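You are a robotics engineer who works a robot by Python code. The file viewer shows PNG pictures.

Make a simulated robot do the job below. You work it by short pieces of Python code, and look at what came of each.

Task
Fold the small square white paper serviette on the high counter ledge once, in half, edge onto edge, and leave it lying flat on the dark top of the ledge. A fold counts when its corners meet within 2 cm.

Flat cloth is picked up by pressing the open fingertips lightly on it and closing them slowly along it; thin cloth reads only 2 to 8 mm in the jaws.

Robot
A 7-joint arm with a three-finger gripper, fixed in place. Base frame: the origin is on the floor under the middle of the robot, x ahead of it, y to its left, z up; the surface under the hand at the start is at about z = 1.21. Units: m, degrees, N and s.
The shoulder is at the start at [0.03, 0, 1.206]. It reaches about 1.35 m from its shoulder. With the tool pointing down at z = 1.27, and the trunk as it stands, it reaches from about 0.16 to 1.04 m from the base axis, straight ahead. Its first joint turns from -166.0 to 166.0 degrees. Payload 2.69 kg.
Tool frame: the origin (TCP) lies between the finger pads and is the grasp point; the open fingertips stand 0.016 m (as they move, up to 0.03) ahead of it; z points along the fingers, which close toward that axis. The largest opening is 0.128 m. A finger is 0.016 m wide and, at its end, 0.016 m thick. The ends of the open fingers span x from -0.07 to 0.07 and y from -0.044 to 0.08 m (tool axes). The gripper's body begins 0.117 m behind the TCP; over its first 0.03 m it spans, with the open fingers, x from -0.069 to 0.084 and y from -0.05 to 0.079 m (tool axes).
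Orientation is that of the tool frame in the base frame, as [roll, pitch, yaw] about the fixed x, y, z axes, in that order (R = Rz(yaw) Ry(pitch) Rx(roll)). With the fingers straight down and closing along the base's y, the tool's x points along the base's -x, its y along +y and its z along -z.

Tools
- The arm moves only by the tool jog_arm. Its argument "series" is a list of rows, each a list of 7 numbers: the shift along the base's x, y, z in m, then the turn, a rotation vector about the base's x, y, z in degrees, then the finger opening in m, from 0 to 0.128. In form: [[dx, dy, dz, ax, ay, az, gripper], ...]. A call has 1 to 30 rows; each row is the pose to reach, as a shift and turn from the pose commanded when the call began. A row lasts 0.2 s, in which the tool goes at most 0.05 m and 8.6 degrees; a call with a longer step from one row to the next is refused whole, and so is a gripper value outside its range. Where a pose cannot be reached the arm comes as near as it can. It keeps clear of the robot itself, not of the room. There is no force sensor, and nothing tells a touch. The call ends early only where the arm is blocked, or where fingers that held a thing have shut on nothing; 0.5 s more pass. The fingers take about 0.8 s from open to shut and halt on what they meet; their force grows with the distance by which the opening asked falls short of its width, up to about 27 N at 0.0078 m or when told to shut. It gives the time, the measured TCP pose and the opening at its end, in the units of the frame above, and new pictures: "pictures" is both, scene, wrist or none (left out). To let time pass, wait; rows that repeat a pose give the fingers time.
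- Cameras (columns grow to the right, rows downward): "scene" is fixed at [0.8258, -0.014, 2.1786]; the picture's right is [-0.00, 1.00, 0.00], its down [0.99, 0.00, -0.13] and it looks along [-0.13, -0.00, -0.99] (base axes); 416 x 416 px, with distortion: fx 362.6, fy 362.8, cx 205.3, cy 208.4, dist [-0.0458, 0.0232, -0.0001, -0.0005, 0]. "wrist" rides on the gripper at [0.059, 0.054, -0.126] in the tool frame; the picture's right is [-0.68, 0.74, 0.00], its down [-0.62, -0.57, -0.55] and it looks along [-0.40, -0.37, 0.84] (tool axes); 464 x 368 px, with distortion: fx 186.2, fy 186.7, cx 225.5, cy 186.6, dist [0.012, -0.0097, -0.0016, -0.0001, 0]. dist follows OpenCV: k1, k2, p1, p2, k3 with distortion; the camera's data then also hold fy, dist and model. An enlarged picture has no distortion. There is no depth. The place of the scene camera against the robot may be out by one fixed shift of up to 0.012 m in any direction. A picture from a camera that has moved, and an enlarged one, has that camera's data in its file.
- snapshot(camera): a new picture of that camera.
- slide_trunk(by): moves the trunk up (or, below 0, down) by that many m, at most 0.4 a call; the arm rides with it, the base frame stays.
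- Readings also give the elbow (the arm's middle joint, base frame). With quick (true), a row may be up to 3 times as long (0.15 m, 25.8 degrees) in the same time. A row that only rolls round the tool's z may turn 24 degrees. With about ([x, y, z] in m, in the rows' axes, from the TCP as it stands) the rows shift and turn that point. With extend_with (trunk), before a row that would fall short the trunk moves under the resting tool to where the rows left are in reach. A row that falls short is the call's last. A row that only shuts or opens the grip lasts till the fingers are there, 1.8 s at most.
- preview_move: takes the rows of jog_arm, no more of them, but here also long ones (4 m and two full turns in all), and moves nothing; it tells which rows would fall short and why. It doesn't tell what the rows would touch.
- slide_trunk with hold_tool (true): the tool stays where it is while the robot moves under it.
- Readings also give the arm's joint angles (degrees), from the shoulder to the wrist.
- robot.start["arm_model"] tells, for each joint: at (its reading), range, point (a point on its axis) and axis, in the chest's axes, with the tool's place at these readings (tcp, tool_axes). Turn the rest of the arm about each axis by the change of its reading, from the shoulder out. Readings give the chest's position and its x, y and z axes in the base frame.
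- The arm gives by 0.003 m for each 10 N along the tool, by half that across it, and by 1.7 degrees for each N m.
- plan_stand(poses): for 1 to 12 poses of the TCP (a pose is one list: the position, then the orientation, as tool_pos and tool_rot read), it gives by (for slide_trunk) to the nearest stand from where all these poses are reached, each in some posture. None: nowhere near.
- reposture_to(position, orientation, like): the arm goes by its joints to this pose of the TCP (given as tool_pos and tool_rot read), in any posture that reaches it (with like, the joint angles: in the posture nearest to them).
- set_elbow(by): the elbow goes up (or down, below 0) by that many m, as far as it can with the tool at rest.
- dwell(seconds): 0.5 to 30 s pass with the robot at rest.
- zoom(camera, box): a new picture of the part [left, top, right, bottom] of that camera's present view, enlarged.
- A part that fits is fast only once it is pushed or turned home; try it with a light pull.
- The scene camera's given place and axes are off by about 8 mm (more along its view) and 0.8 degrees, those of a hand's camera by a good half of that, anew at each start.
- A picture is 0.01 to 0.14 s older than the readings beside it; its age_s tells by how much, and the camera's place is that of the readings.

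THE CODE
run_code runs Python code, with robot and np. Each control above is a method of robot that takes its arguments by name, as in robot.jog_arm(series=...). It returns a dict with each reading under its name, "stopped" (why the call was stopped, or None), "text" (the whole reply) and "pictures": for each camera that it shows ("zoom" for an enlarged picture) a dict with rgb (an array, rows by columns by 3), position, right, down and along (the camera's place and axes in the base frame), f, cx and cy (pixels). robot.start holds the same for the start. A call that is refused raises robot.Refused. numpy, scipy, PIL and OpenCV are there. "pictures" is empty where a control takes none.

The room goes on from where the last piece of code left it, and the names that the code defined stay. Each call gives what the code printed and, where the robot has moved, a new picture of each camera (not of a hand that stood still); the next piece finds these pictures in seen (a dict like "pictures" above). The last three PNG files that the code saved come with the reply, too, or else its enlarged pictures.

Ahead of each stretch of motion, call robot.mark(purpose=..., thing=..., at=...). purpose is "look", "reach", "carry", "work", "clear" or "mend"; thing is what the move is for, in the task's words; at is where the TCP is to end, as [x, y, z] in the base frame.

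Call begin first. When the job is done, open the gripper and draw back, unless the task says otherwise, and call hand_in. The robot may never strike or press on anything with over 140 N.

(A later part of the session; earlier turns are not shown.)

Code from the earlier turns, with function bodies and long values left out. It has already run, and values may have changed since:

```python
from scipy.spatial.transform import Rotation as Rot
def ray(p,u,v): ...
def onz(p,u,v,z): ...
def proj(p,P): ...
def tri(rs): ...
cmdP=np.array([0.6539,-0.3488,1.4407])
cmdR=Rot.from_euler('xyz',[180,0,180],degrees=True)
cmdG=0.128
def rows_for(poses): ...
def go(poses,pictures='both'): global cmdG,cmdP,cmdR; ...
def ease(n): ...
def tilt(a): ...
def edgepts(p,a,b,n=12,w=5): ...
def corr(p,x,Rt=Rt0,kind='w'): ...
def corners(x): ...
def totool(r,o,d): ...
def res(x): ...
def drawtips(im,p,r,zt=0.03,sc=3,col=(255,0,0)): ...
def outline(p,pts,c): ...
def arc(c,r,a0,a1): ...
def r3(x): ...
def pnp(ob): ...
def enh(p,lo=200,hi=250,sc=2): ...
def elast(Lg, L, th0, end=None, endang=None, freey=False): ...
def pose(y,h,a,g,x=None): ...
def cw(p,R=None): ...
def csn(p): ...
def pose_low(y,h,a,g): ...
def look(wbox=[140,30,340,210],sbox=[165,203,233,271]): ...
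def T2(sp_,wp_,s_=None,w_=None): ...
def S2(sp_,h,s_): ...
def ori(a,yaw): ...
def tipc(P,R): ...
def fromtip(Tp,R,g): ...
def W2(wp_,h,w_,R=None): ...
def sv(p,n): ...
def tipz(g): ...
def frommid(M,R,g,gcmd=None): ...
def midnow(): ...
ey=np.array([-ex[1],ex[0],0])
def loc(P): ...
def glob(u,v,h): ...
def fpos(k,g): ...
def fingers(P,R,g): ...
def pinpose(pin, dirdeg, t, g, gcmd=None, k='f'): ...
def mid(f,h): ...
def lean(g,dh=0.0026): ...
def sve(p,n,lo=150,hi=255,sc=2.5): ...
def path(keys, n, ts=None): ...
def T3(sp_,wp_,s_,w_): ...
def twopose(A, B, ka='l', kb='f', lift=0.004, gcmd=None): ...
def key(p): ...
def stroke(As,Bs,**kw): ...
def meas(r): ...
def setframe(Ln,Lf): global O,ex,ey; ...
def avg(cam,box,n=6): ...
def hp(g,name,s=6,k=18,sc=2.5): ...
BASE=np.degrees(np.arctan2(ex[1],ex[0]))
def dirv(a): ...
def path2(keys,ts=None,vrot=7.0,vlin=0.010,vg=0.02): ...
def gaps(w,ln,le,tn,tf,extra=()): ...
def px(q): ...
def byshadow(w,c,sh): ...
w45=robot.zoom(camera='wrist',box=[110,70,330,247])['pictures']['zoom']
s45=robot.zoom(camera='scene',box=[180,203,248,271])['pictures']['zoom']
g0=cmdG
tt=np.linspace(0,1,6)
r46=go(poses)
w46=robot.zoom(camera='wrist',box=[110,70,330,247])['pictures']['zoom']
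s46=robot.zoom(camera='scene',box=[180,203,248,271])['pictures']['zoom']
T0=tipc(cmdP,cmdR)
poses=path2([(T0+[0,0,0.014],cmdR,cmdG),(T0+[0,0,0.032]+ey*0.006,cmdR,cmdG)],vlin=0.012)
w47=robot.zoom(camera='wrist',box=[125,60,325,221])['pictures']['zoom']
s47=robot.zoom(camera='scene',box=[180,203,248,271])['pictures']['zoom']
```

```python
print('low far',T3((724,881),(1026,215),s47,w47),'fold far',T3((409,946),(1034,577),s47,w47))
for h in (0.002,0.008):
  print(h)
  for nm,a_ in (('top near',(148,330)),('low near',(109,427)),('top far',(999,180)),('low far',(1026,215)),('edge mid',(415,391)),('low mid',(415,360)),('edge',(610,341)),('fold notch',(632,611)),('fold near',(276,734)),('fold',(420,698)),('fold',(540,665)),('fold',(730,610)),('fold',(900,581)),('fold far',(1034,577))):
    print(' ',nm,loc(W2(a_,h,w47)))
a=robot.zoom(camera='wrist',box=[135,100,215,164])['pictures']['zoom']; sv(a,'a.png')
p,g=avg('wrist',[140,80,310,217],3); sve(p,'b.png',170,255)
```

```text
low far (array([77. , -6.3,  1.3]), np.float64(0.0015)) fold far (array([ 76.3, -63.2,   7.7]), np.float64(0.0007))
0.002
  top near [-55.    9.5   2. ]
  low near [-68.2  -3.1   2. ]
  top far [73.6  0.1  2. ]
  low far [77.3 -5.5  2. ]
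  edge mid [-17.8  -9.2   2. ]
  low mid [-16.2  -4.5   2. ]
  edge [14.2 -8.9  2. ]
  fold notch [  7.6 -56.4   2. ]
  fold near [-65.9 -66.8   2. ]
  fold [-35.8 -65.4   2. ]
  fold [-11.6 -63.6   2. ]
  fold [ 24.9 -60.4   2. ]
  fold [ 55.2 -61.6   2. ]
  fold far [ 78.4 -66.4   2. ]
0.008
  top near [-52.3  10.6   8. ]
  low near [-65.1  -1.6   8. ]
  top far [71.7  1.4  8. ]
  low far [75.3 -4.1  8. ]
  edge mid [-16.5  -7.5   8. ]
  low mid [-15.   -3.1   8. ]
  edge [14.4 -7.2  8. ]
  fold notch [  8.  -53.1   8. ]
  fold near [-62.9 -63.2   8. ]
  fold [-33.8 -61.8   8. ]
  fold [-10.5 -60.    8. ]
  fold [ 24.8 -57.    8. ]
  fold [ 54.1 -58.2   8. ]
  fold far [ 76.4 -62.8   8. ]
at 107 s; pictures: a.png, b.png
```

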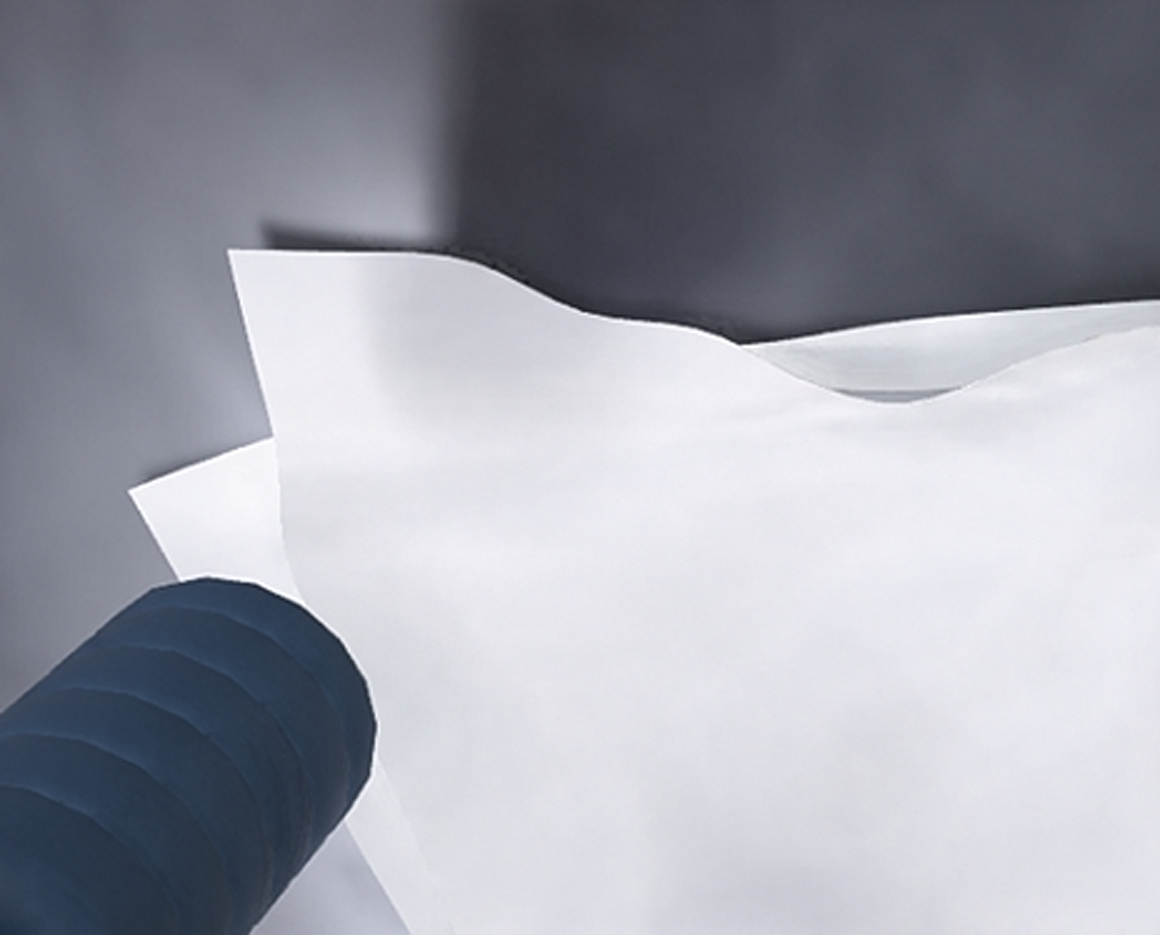

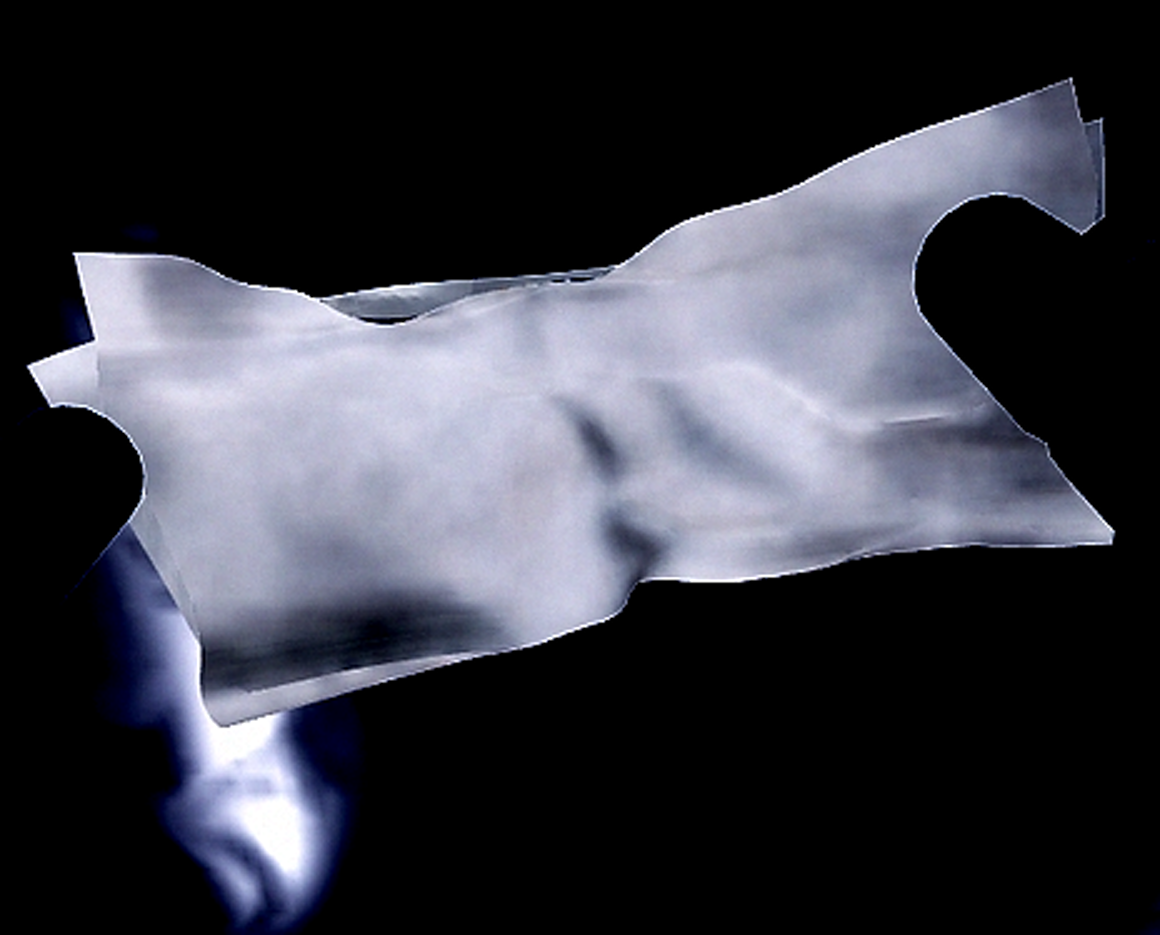

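```python
p2=twopose(glob(-47.5,3.3,4),glob(57,-8,4),'l','s',0.003)
poses=path2([key(twopose(glob(-47.7,2.5,16),glob(57,-8.3,16),'l','s',0.003)),key(p2)],vlin=0.009)
poses=[(P,R,p2[2]) for (P,R,g) in poses]
robot.mark(purpose='mend',thing='paper serviette',at=(p2[0]-[0,0,0.005]).round(4).tolist())
r48=go(poses)
print({k:loc(v) for k,v in fingers(*meas(r48)).items()})
w48=robot.zoom(camera='wrist',box=[110,80,330,257])['pictures']['zoom']; sv(w48,'a.png')
```

```text
clock: 108.3
tool_pos: [0.7723, 0.0119, 1.2374]
tool_rot: [-179.0, 1.8, 126.4]
gripper_width: 0.1048
joint angles: [-1.7, 13.0, 21.7, 78.3, -2.2, 66.9, 56.1]
elbow: [0.2854, 0.0076, 1.6713]
joints allow a turn about the tool's z of: [110.0, -220.0]
trunk travel left (down, up): [-0.153, 0.197]
chest position: [0.0006, 0.0001, 1.2048]
chest axes: [[1.0, 0.0001, -0.0001], [-0.0001, 1.0, 0.0], [0.0001, 0.0, 1.0]]
stopped None cmd [0.7721 0.0123 1.2382] err [ 0.0002 -0.0004 -0.0008]
{'s': array([56.8, -8.5,  3. ]), 'l': array([-47.3,   2.5,   2.9]), 'f': array([ -4.7, -93.1,   6.2])}
at 108 s; pictures: scene, wrist, a.png
```

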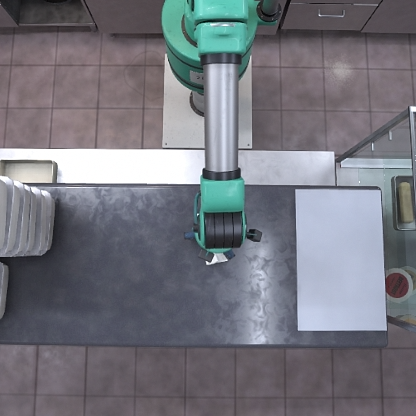

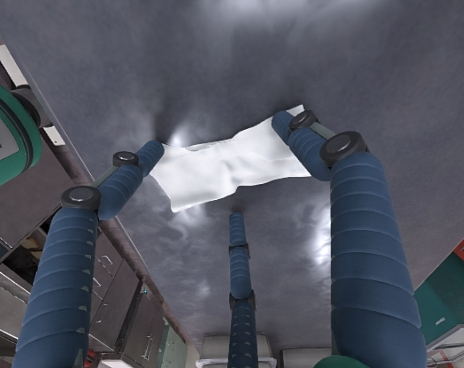

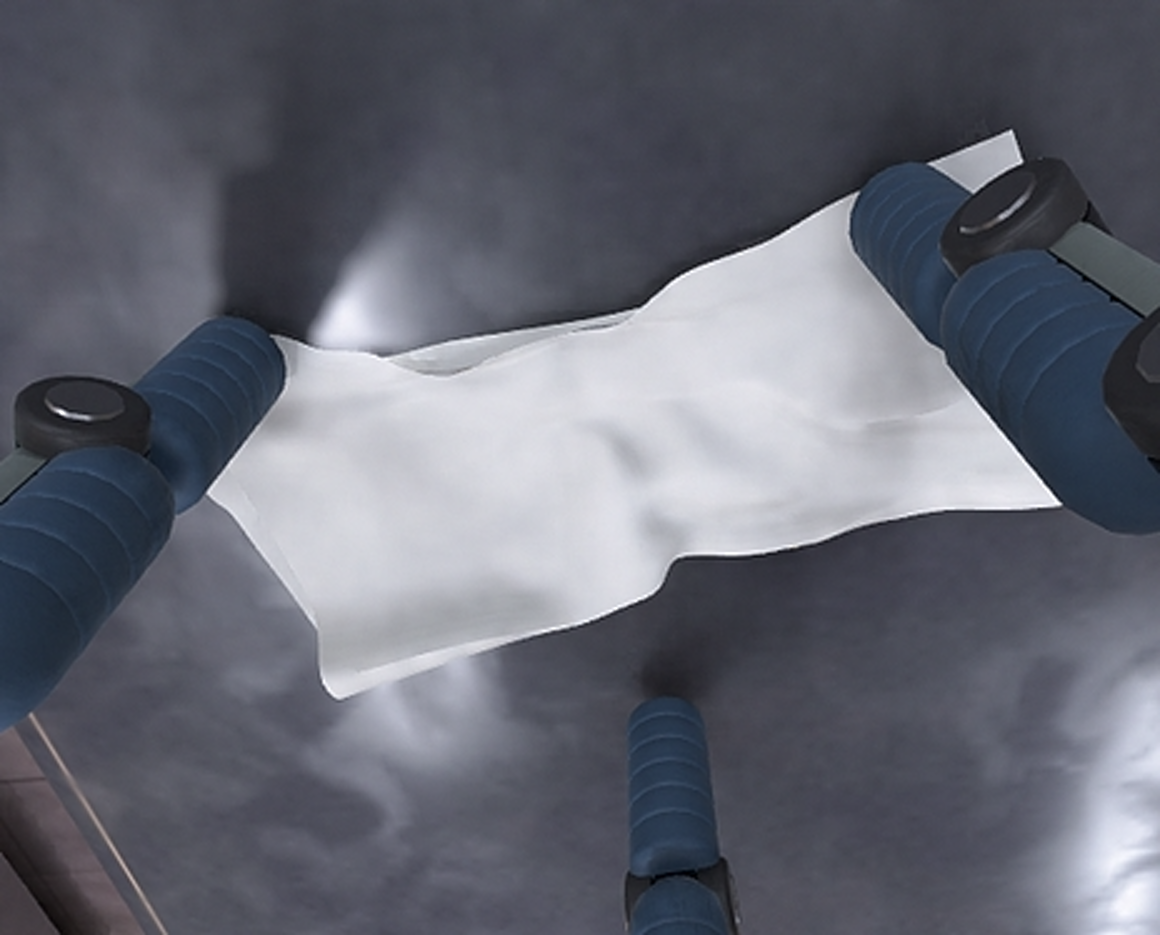

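```python
g0=cmdG
poses=[twopose(glob(-47.5,3.3,4-7.8*t),glob(57,-8,4-8.2*t),'l','s',0.003,gcmd=g0) for t in (0.5,1)]
tt=np.linspace(0,1,5)
poses+=stroke([(-47.5-14*t,3.3,-3.8) for t in tt],[(57,-8,-4.2) for t in tt],ka='l',kb='s',lift=0.003)
r49=go(poses)
print({k:loc(v) for k,v in fingers(*meas(r49)).items()})
w49=robot.zoom(camera='wrist',box=[110,80,330,257])['pictures']['zoom']; sv(w49,'a.png')
```

```text
clock: 110.2
tool_pos: [0.7647, 0.0089, 1.2296]
tool_rot: [-179.6, 1.3, 126.7]
gripper_width: 0.1218
joint angles: [-1.1, 12.1, 22.4, 79.6, -1.4, 65.4, 55.0]
elbow: [0.2791, 0.0024, 1.6741]
joints allow a turn about the tool's z of: [110.0, -220.0]
trunk travel left (down, up): [-0.153, 0.197]
chest position: [0.0004, 0.0002, 1.2048]
chest axes: [[1.0, 0.0001, 0.0001], [-0.0001, 1.0, -0.0001], [-0.0001, 0.0001, 1.0]]
stopped None cmd [0.7662 0.0067 1.2259] err [-0.0015  0.0022  0.0037]
{'s': array([56.5, -5.6,  0.4]), 'l': array([-62.3,   6.3,  -0.3]), 'f': array([ -13.2, -102.5,    2.4])}
at 110 s; pictures: scene, wrist, a.png
```

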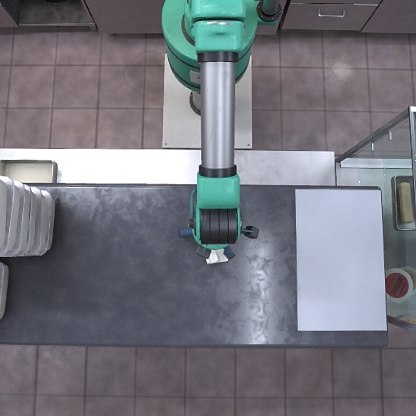

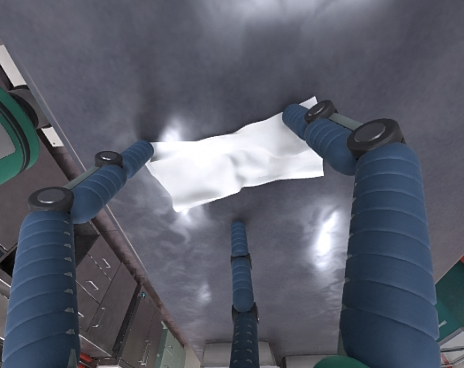

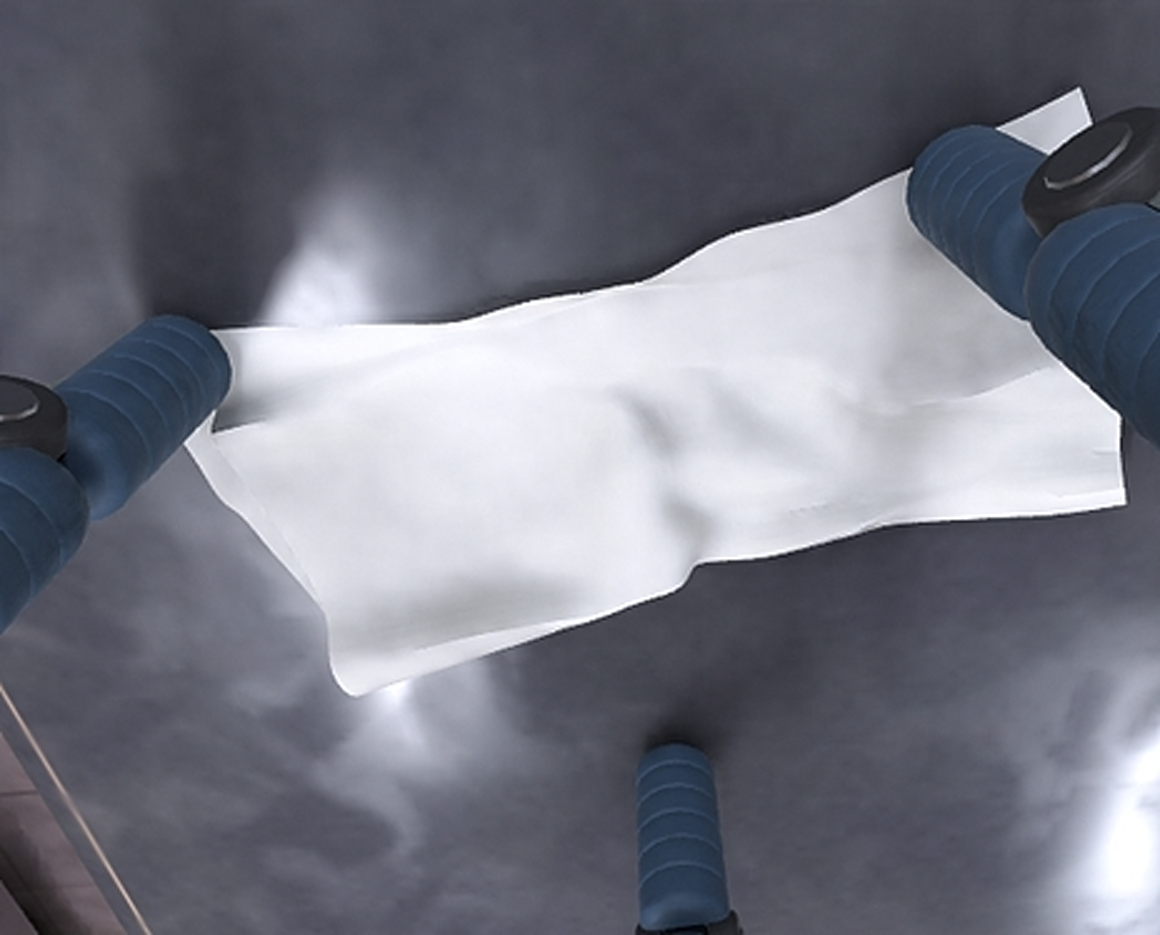

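```python
for nm,a_,h in (('edge mid',(560,297),.003),('edge',(460,322),.003),('fold notch',(696,566),.005),('fold near',(355,695),.012),('fold',(590,619),.007),('fold',(880,524),.005),('fold far',(1126,504),.008),('top far',(1080,87),.006)):
    print(nm,loc(W2(a_,h,w49)))
D3=BASE+268
T0=tipc(cmdP,cmdR)
pa_=pinpose(glob(0,-9,22),D3,0,0.016,k='s'); pb_=pinpose(glob(0,-9,15),D3,0,0.016,k='s')
poses=path2([(T0+[0,0,0.022],Rot.from_rotvec([0,0,3],degrees=True)*cmdR,cmdG-0.004),key(pa_),key(pb_)],[0,.2,.88,1])
poses=[(P,R,g if g>0.0195 else 0.016) for (P,R,g) in poses]; print(len(poses))
robot.mark(purpose='mend',thing='paper serviette',at=(pb_[0]-[0,0,0.016]).round(4).tolist())
r50=go(poses)
print({k:loc(v) for k,v in fingers(*meas(r50)).items()})
w50=robot.zoom(camera='wrist',box=[120,50,340,227])['pictures']['zoom']; sv(w50,'a.png')
s50=robot.zoom(camera='scene',box=[180,203,248,271])['pictures']['zoom']; sve(s50,'b.png',60,255)
```

```text
edge mid [ 0.4 -4.3  3. ]
edge [-14.8  -3.3   3. ]
fold notch [  7.  -55.2   5. ]
fold near [-57.2 -58.4  12. ]
fold [-13.4 -58.9   7. ]
fold [ 38.1 -56.4   5. ]
fold far [ 75.8 -62.9   8. ]
top far [72.6  1.8  6. ]
13
clock: 113.3
tool_pos: [0.7684, 0.0172, 1.2562]
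tool_rot: [-179.9, -0.1, -169.5]
gripper_width: 0.0155
joint angles: [-1.5, 12.4, 20.9, 78.1, -0.1, 68.6, -9.0]
elbow: [0.2777, 0.0048, 1.6788]
joints allow a turn about the tool's z of: [180.0, -160.0]
trunk travel left (down, up): [-0.153, 0.197]
chest position: [0.0006, 0.0001, 1.2048]
chest axes: [[1.0, 0.0001, -0.0001], [-0.0001, 1.0, 0.0], [0.0001, 0.0, 1.0]]
stopped None cmd [0.7686 0.0185 1.255 ] err [-0.0002 -0.0013  0.0012]
{'s': array([ -0.5, -10.5,  16.2]), 'l': array([-14.9, -33.7,  16.2]), 'f': array([ 12.3, -34.6,  16.2])}
at 113 s; pictures: scene, wrist, a.png, b.png
```

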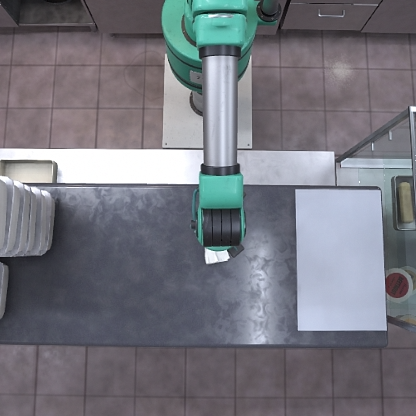

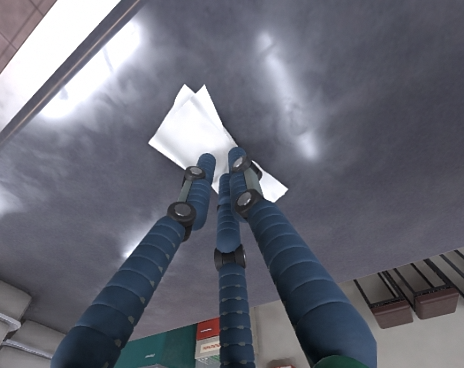

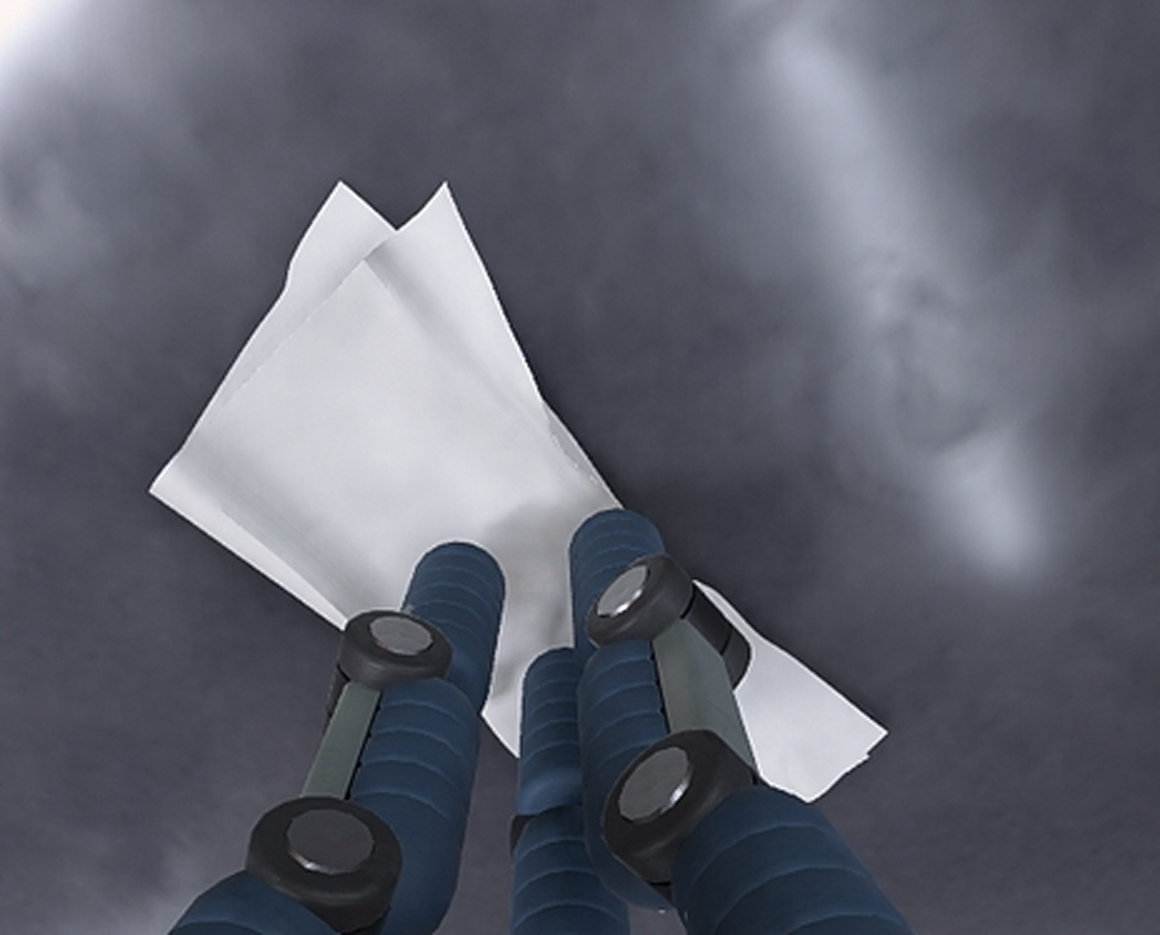

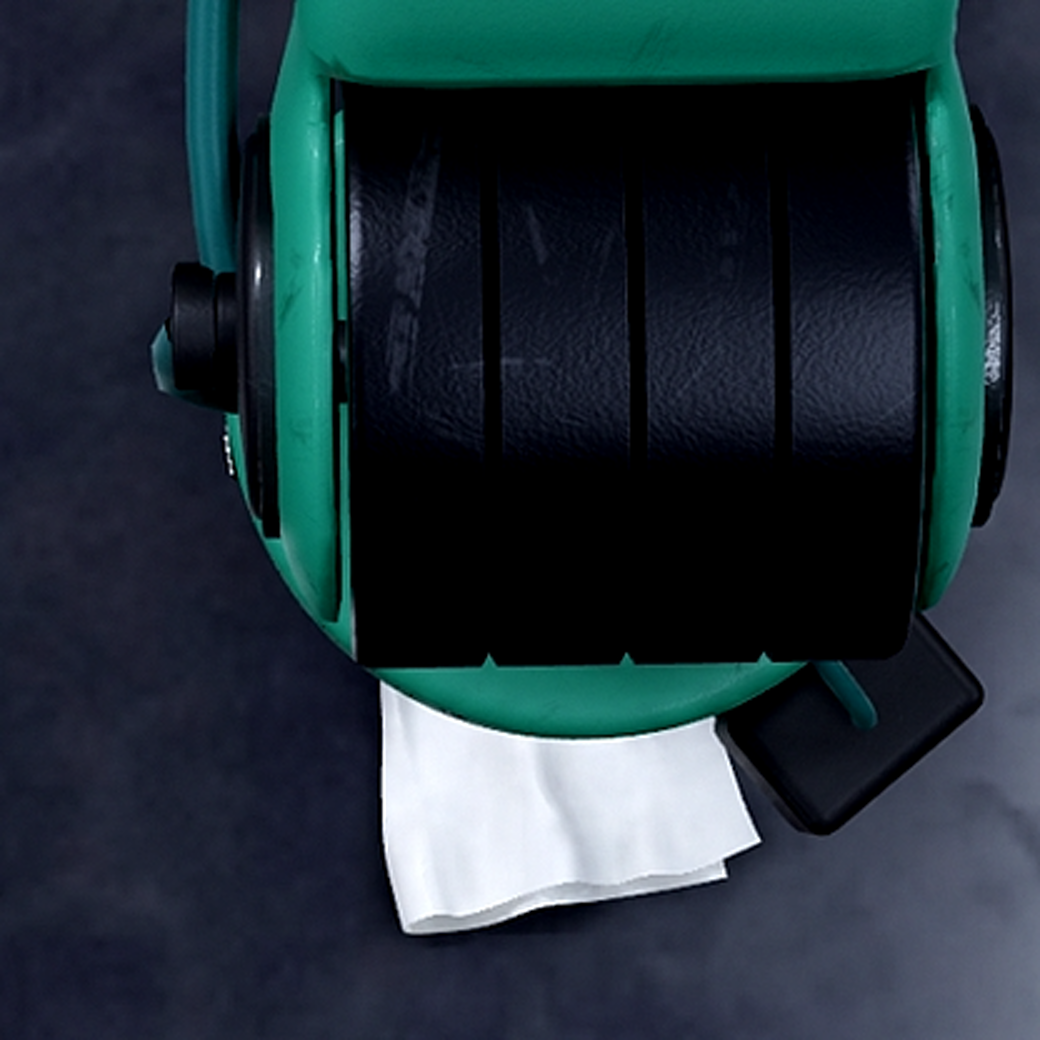

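```python
for nm,a_,h in (('low near',(340,181),0),('top near',(446,181),.003),('cross',(397,231),0),('cross',(543,397),.001),('low edge',(624,508),0),('crease',(367,259),.007),('fold near',(148,490),.012),('fold',(343,630),.008),('fold',(481,712),.005),('fold',(518,757),.005),('low side',(287,280),0)):
    print(nm,loc(W2(a_,h,w50)))
print('top far',T3((762,841),(888,734),s50,w50),'low far',T3((727,879),(869,758),s50,w50))
```

```text
low near [-70.   -2.5   0. ]
top near [-58.7   9.5   3. ]
cross [-59.4  -1.6   0. ]
cross [-25.4  -3.    1. ]
low edge [-0.8 -6.7  0. ]
crease [-59.9  -6.4   7. ]
fold near [-62.8 -59.3  12. ]
fold [-22.2 -58.8   8. ]
fold [  9.6 -55.2   5. ]
fold [ 22.6 -57.8   5. ]
low side [-67.2 -19.7   0. ]
top far (array([70.9,  0.8,  5. ]), np.float64(0.0004)) low far (array([76.2, -6.4,  1.2]), np.float64(0.0004))
at 113 s; pictures: none, as the robot has not moved
```

```python
poses=[pinpose(glob(0,-9-2*t,15-19.6*t),D3,0,0.016+0.013*min(1,t*1.6),0.029,k='s') for t in ease(4)]
pin=glob(0,-11,-4.6)
gs=[0.029,0.033,0.037,0.041,0.045,0.045]
poses+=[pinpose(pin,D3,0,a,b,k='s') for a,b in zip(gs[:-1],gs[1:])]
r51=go(poses)
print({k:loc(v) for k,v in fingers(*meas(r51)).items()})
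w51=robot.zoom(camera='wrist',box=[120,40,340,217])['pictures']['zoom']; sv(w51,'a.png')
s51=robot.zoom(camera='scene',box=[180,203,248,271])['pictures']['zoom']; sve(s51,'b.png',60,255)
```

```text
clock: 115.6
tool_pos: [0.7721, 0.0023, 1.241]
tool_rot: [-180.0, 0.3, -169.4]
gripper_width: 0.0453
joint angles: [-0.1, 12.9, 21.5, 78.3, 0.1, 67.0, -10.5]
elbow: [0.2883, -0.0018, 1.6787]
joints allow a turn about the tool's z of: [180.0, -160.0]
trunk travel left (down, up): [-0.153, 0.197]
chest position: [0.0002, 0.0001, 1.2048]
chest axes: [[1.0, 0.0001, 0.0002], [-0.0001, 1.0, 0.0], [-0.0002, 0.0, 1.0]]
stopped None cmd [0.7716 0.0023 1.2361] err [0.0005 0.     0.0049]
{'s': array([  0.5, -10.9,   0.3]), 'l': array([-27.4, -56. ,   0.1]), 'f': array([ 25.6, -57.7,   0.4])}
at 116 s; pictures: scene, wrist, a.png, b.png
```

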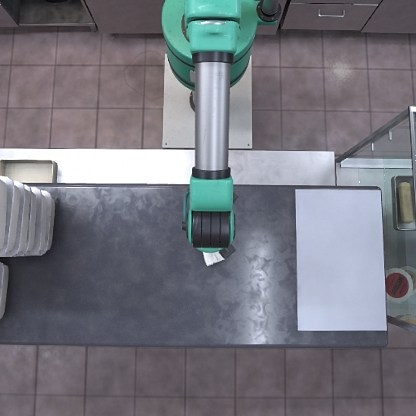

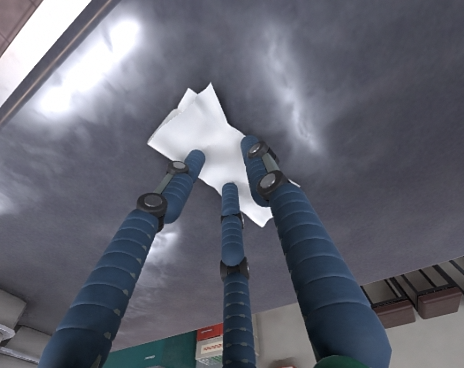

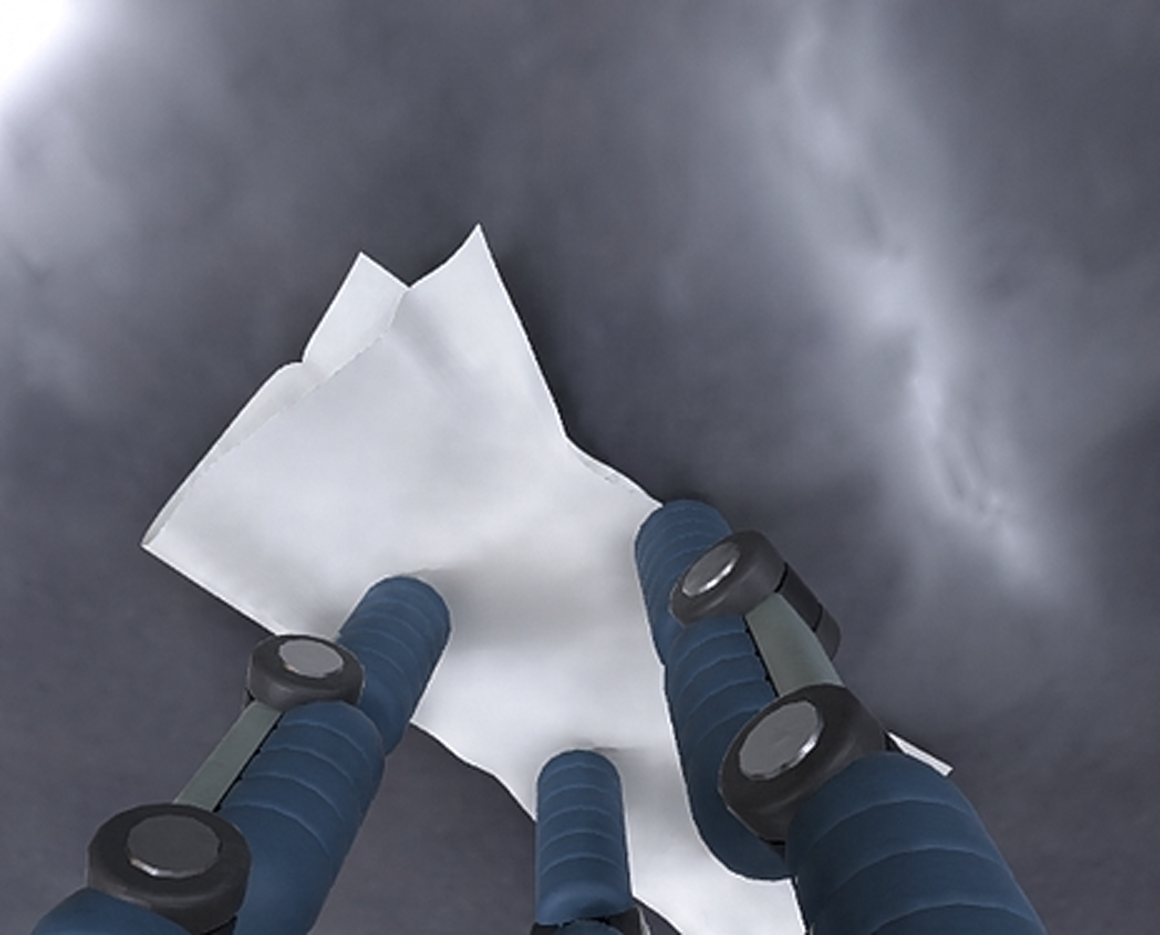

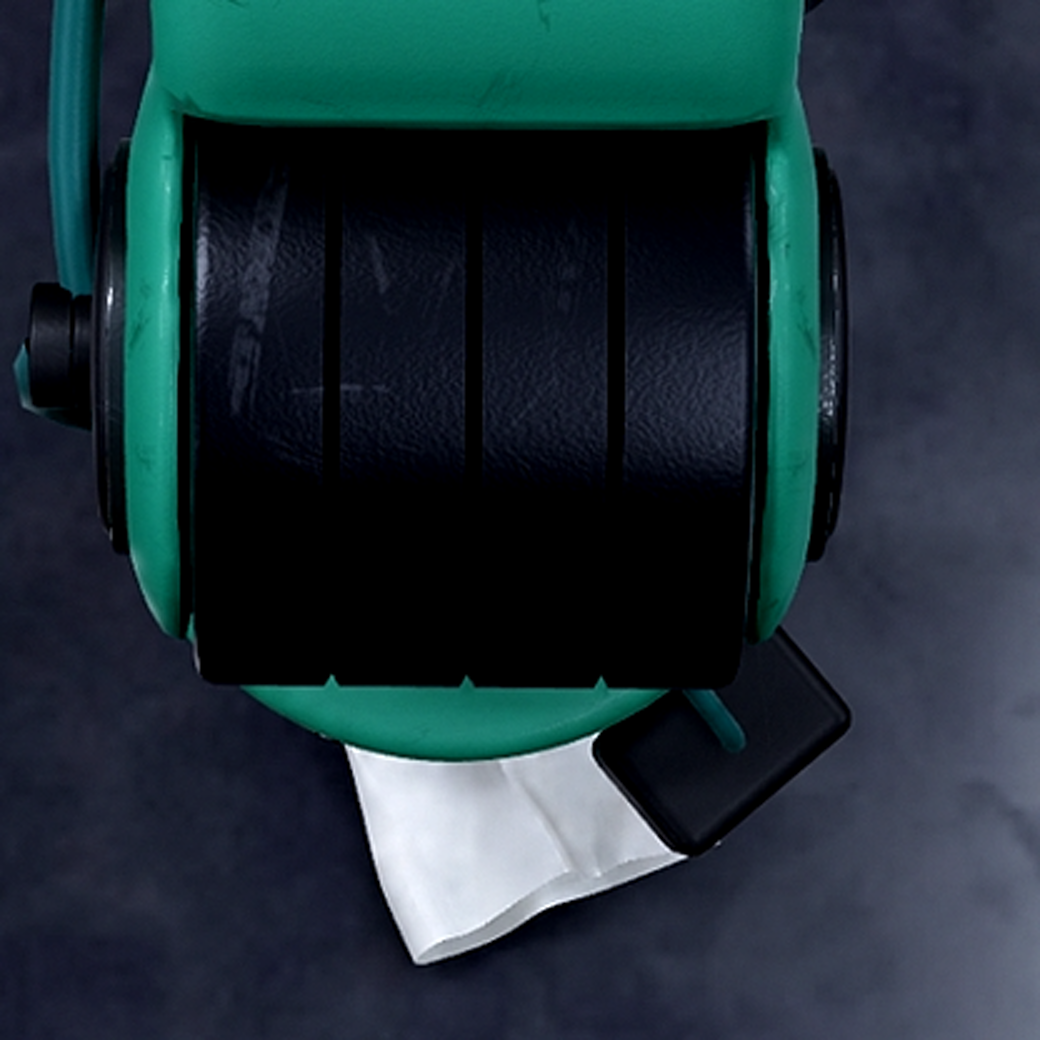

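```python
print(cmdP,cmdG)
print({k:np.round(loc(v),1) for k,v in fingers(cmdP,cmdR,cmdG).items()} if isinstance(fingers(cmdP,cmdR,cmdG),dict) else fingers(cmdP,cmdR,cmdG))
```

```text
[0.77162053 0.00225818 1.23612243] 0.045
{'s': array([  0. , -11. ,  -4.6]), 'l': array([-28. , -55.8,  -4.6]), 'f': array([ 24.8, -57.6,  -4.6])}
at 116 s; pictures: none, as the robot has not moved
```

```python
P0=cmdP.copy()
robot.mark(purpose='clear',thing='paper serviette',at=[float(x) for x in P0+[0,0,0.032]])
r52=go([(P0+np.array([0,0,z]),cmdR,cmdG) for z in (0.003,0.007,0.015,0.026,0.032)])
w52=robot.zoom(camera='wrist',box=[130,100,330,260])['pictures']['zoom']
s52=robot.zoom(camera='scene',box=[180,203,248,271])['pictures']['zoom']
sv(w52,'w52.png'); sv(s52,'s52.png')
print(w52['rgb'].shape, s52['rgb'].shape)
```

```text
clock: 116.9
tool_pos: [0.7724, 0.0037, 1.2694]
tool_rot: [-179.8, 0.0, -169.4]
gripper_width: 0.0453
joint angles: [-0.3, 12.6, 20.3, 77.2, -0.2, 69.7, -10.2]
elbow: [0.2773, 0.001, 1.6826]
joints allow a turn about the tool's z of: [180.0, -160.0]
trunk travel left (down, up): [-0.153, 0.197]
chest position: [0.0007, 0.0001, 1.2048]
chest axes: [[1.0, 0.0001, -0.0002], [-0.0001, 1.0, 0.0], [0.0002, 0.0, 1.0]]
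stopped None cmd [0.7716 0.0023 1.2681] err [0.0008 0.0014 0.0013]
(374, 464, 3) (416, 416, 3)
at 117 s; pictures: scene, wrist, w52.png, s52.png
```

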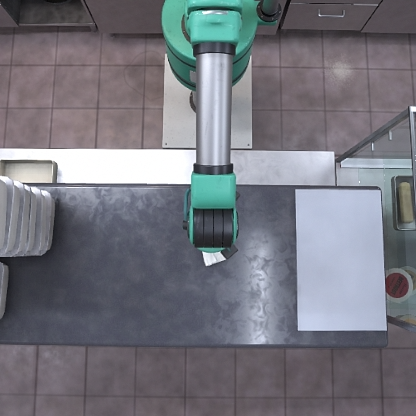

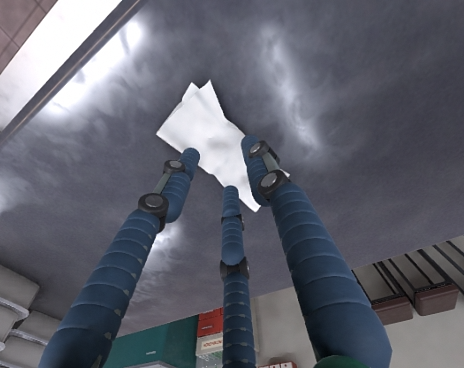

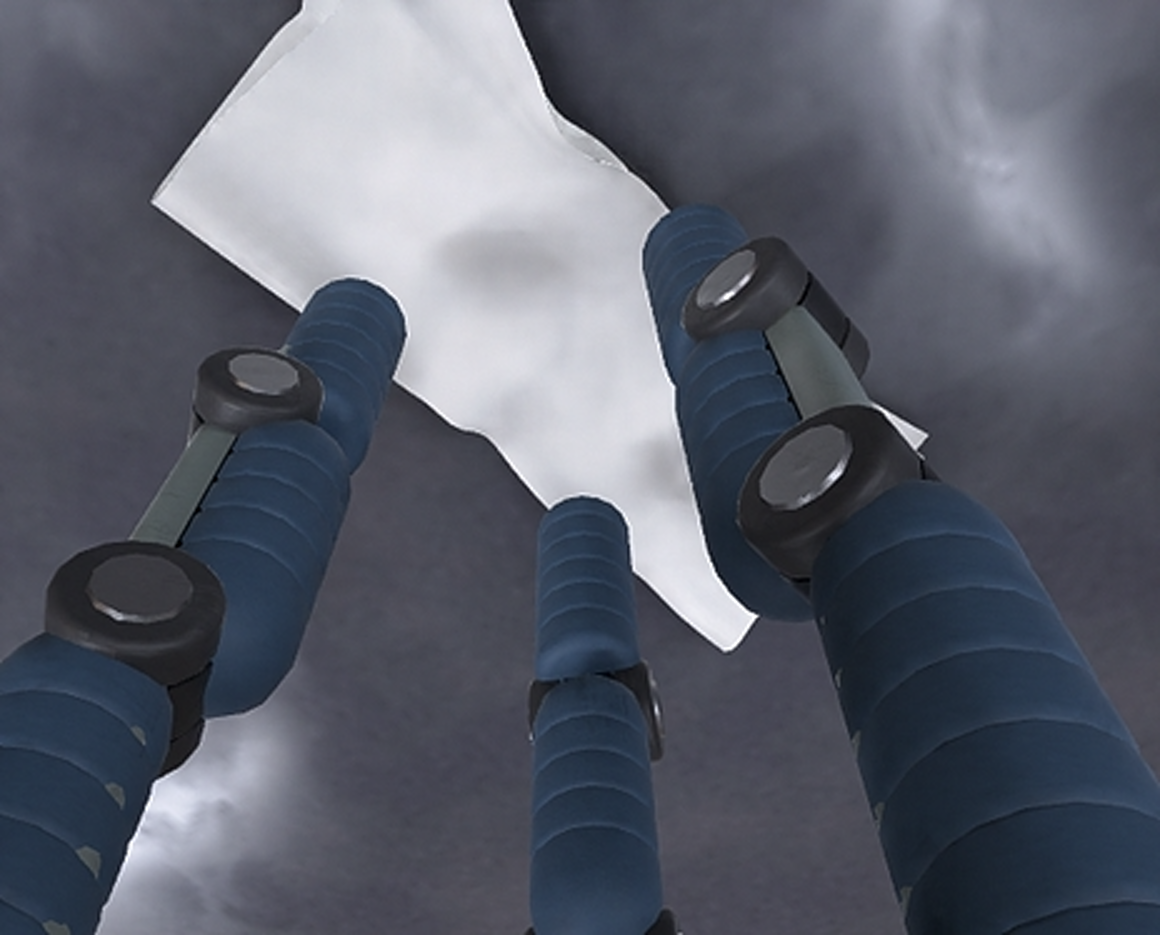

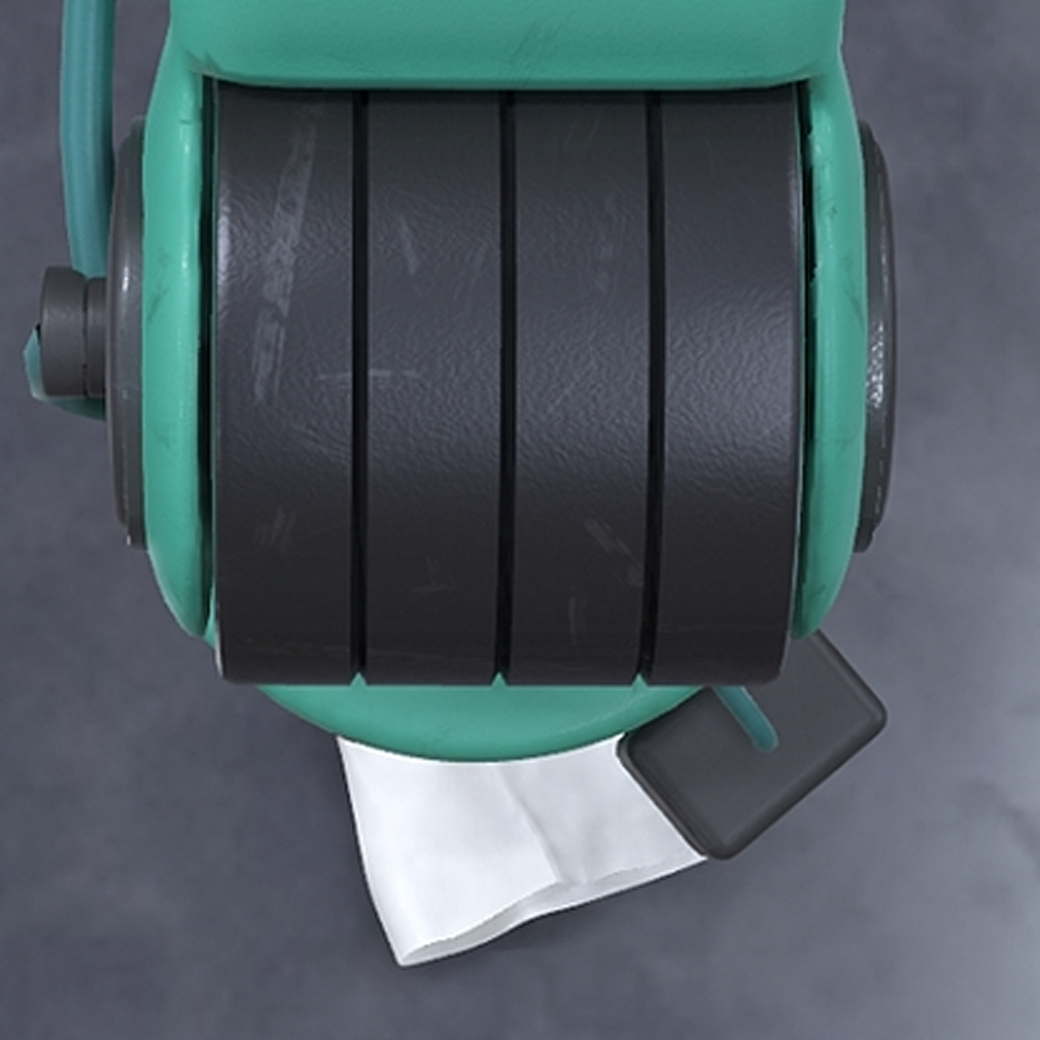

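```python
w52=robot.zoom(camera='wrist',box=[140,65,260,160])['pictures']['zoom']
w52b=robot.zoom(camera='wrist',box=[130,60,330,220])['pictures']['zoom']
sv(w52,'w52.png'); sve(w52,'w52e.png',150,255); sve(w52b,'w52b.png',100,255)
print(w52['position'])
```

```text
[0.7018 0.045  1.3953]
at 117 s; pictures: w52.png, w52e.png, w52b.png
```

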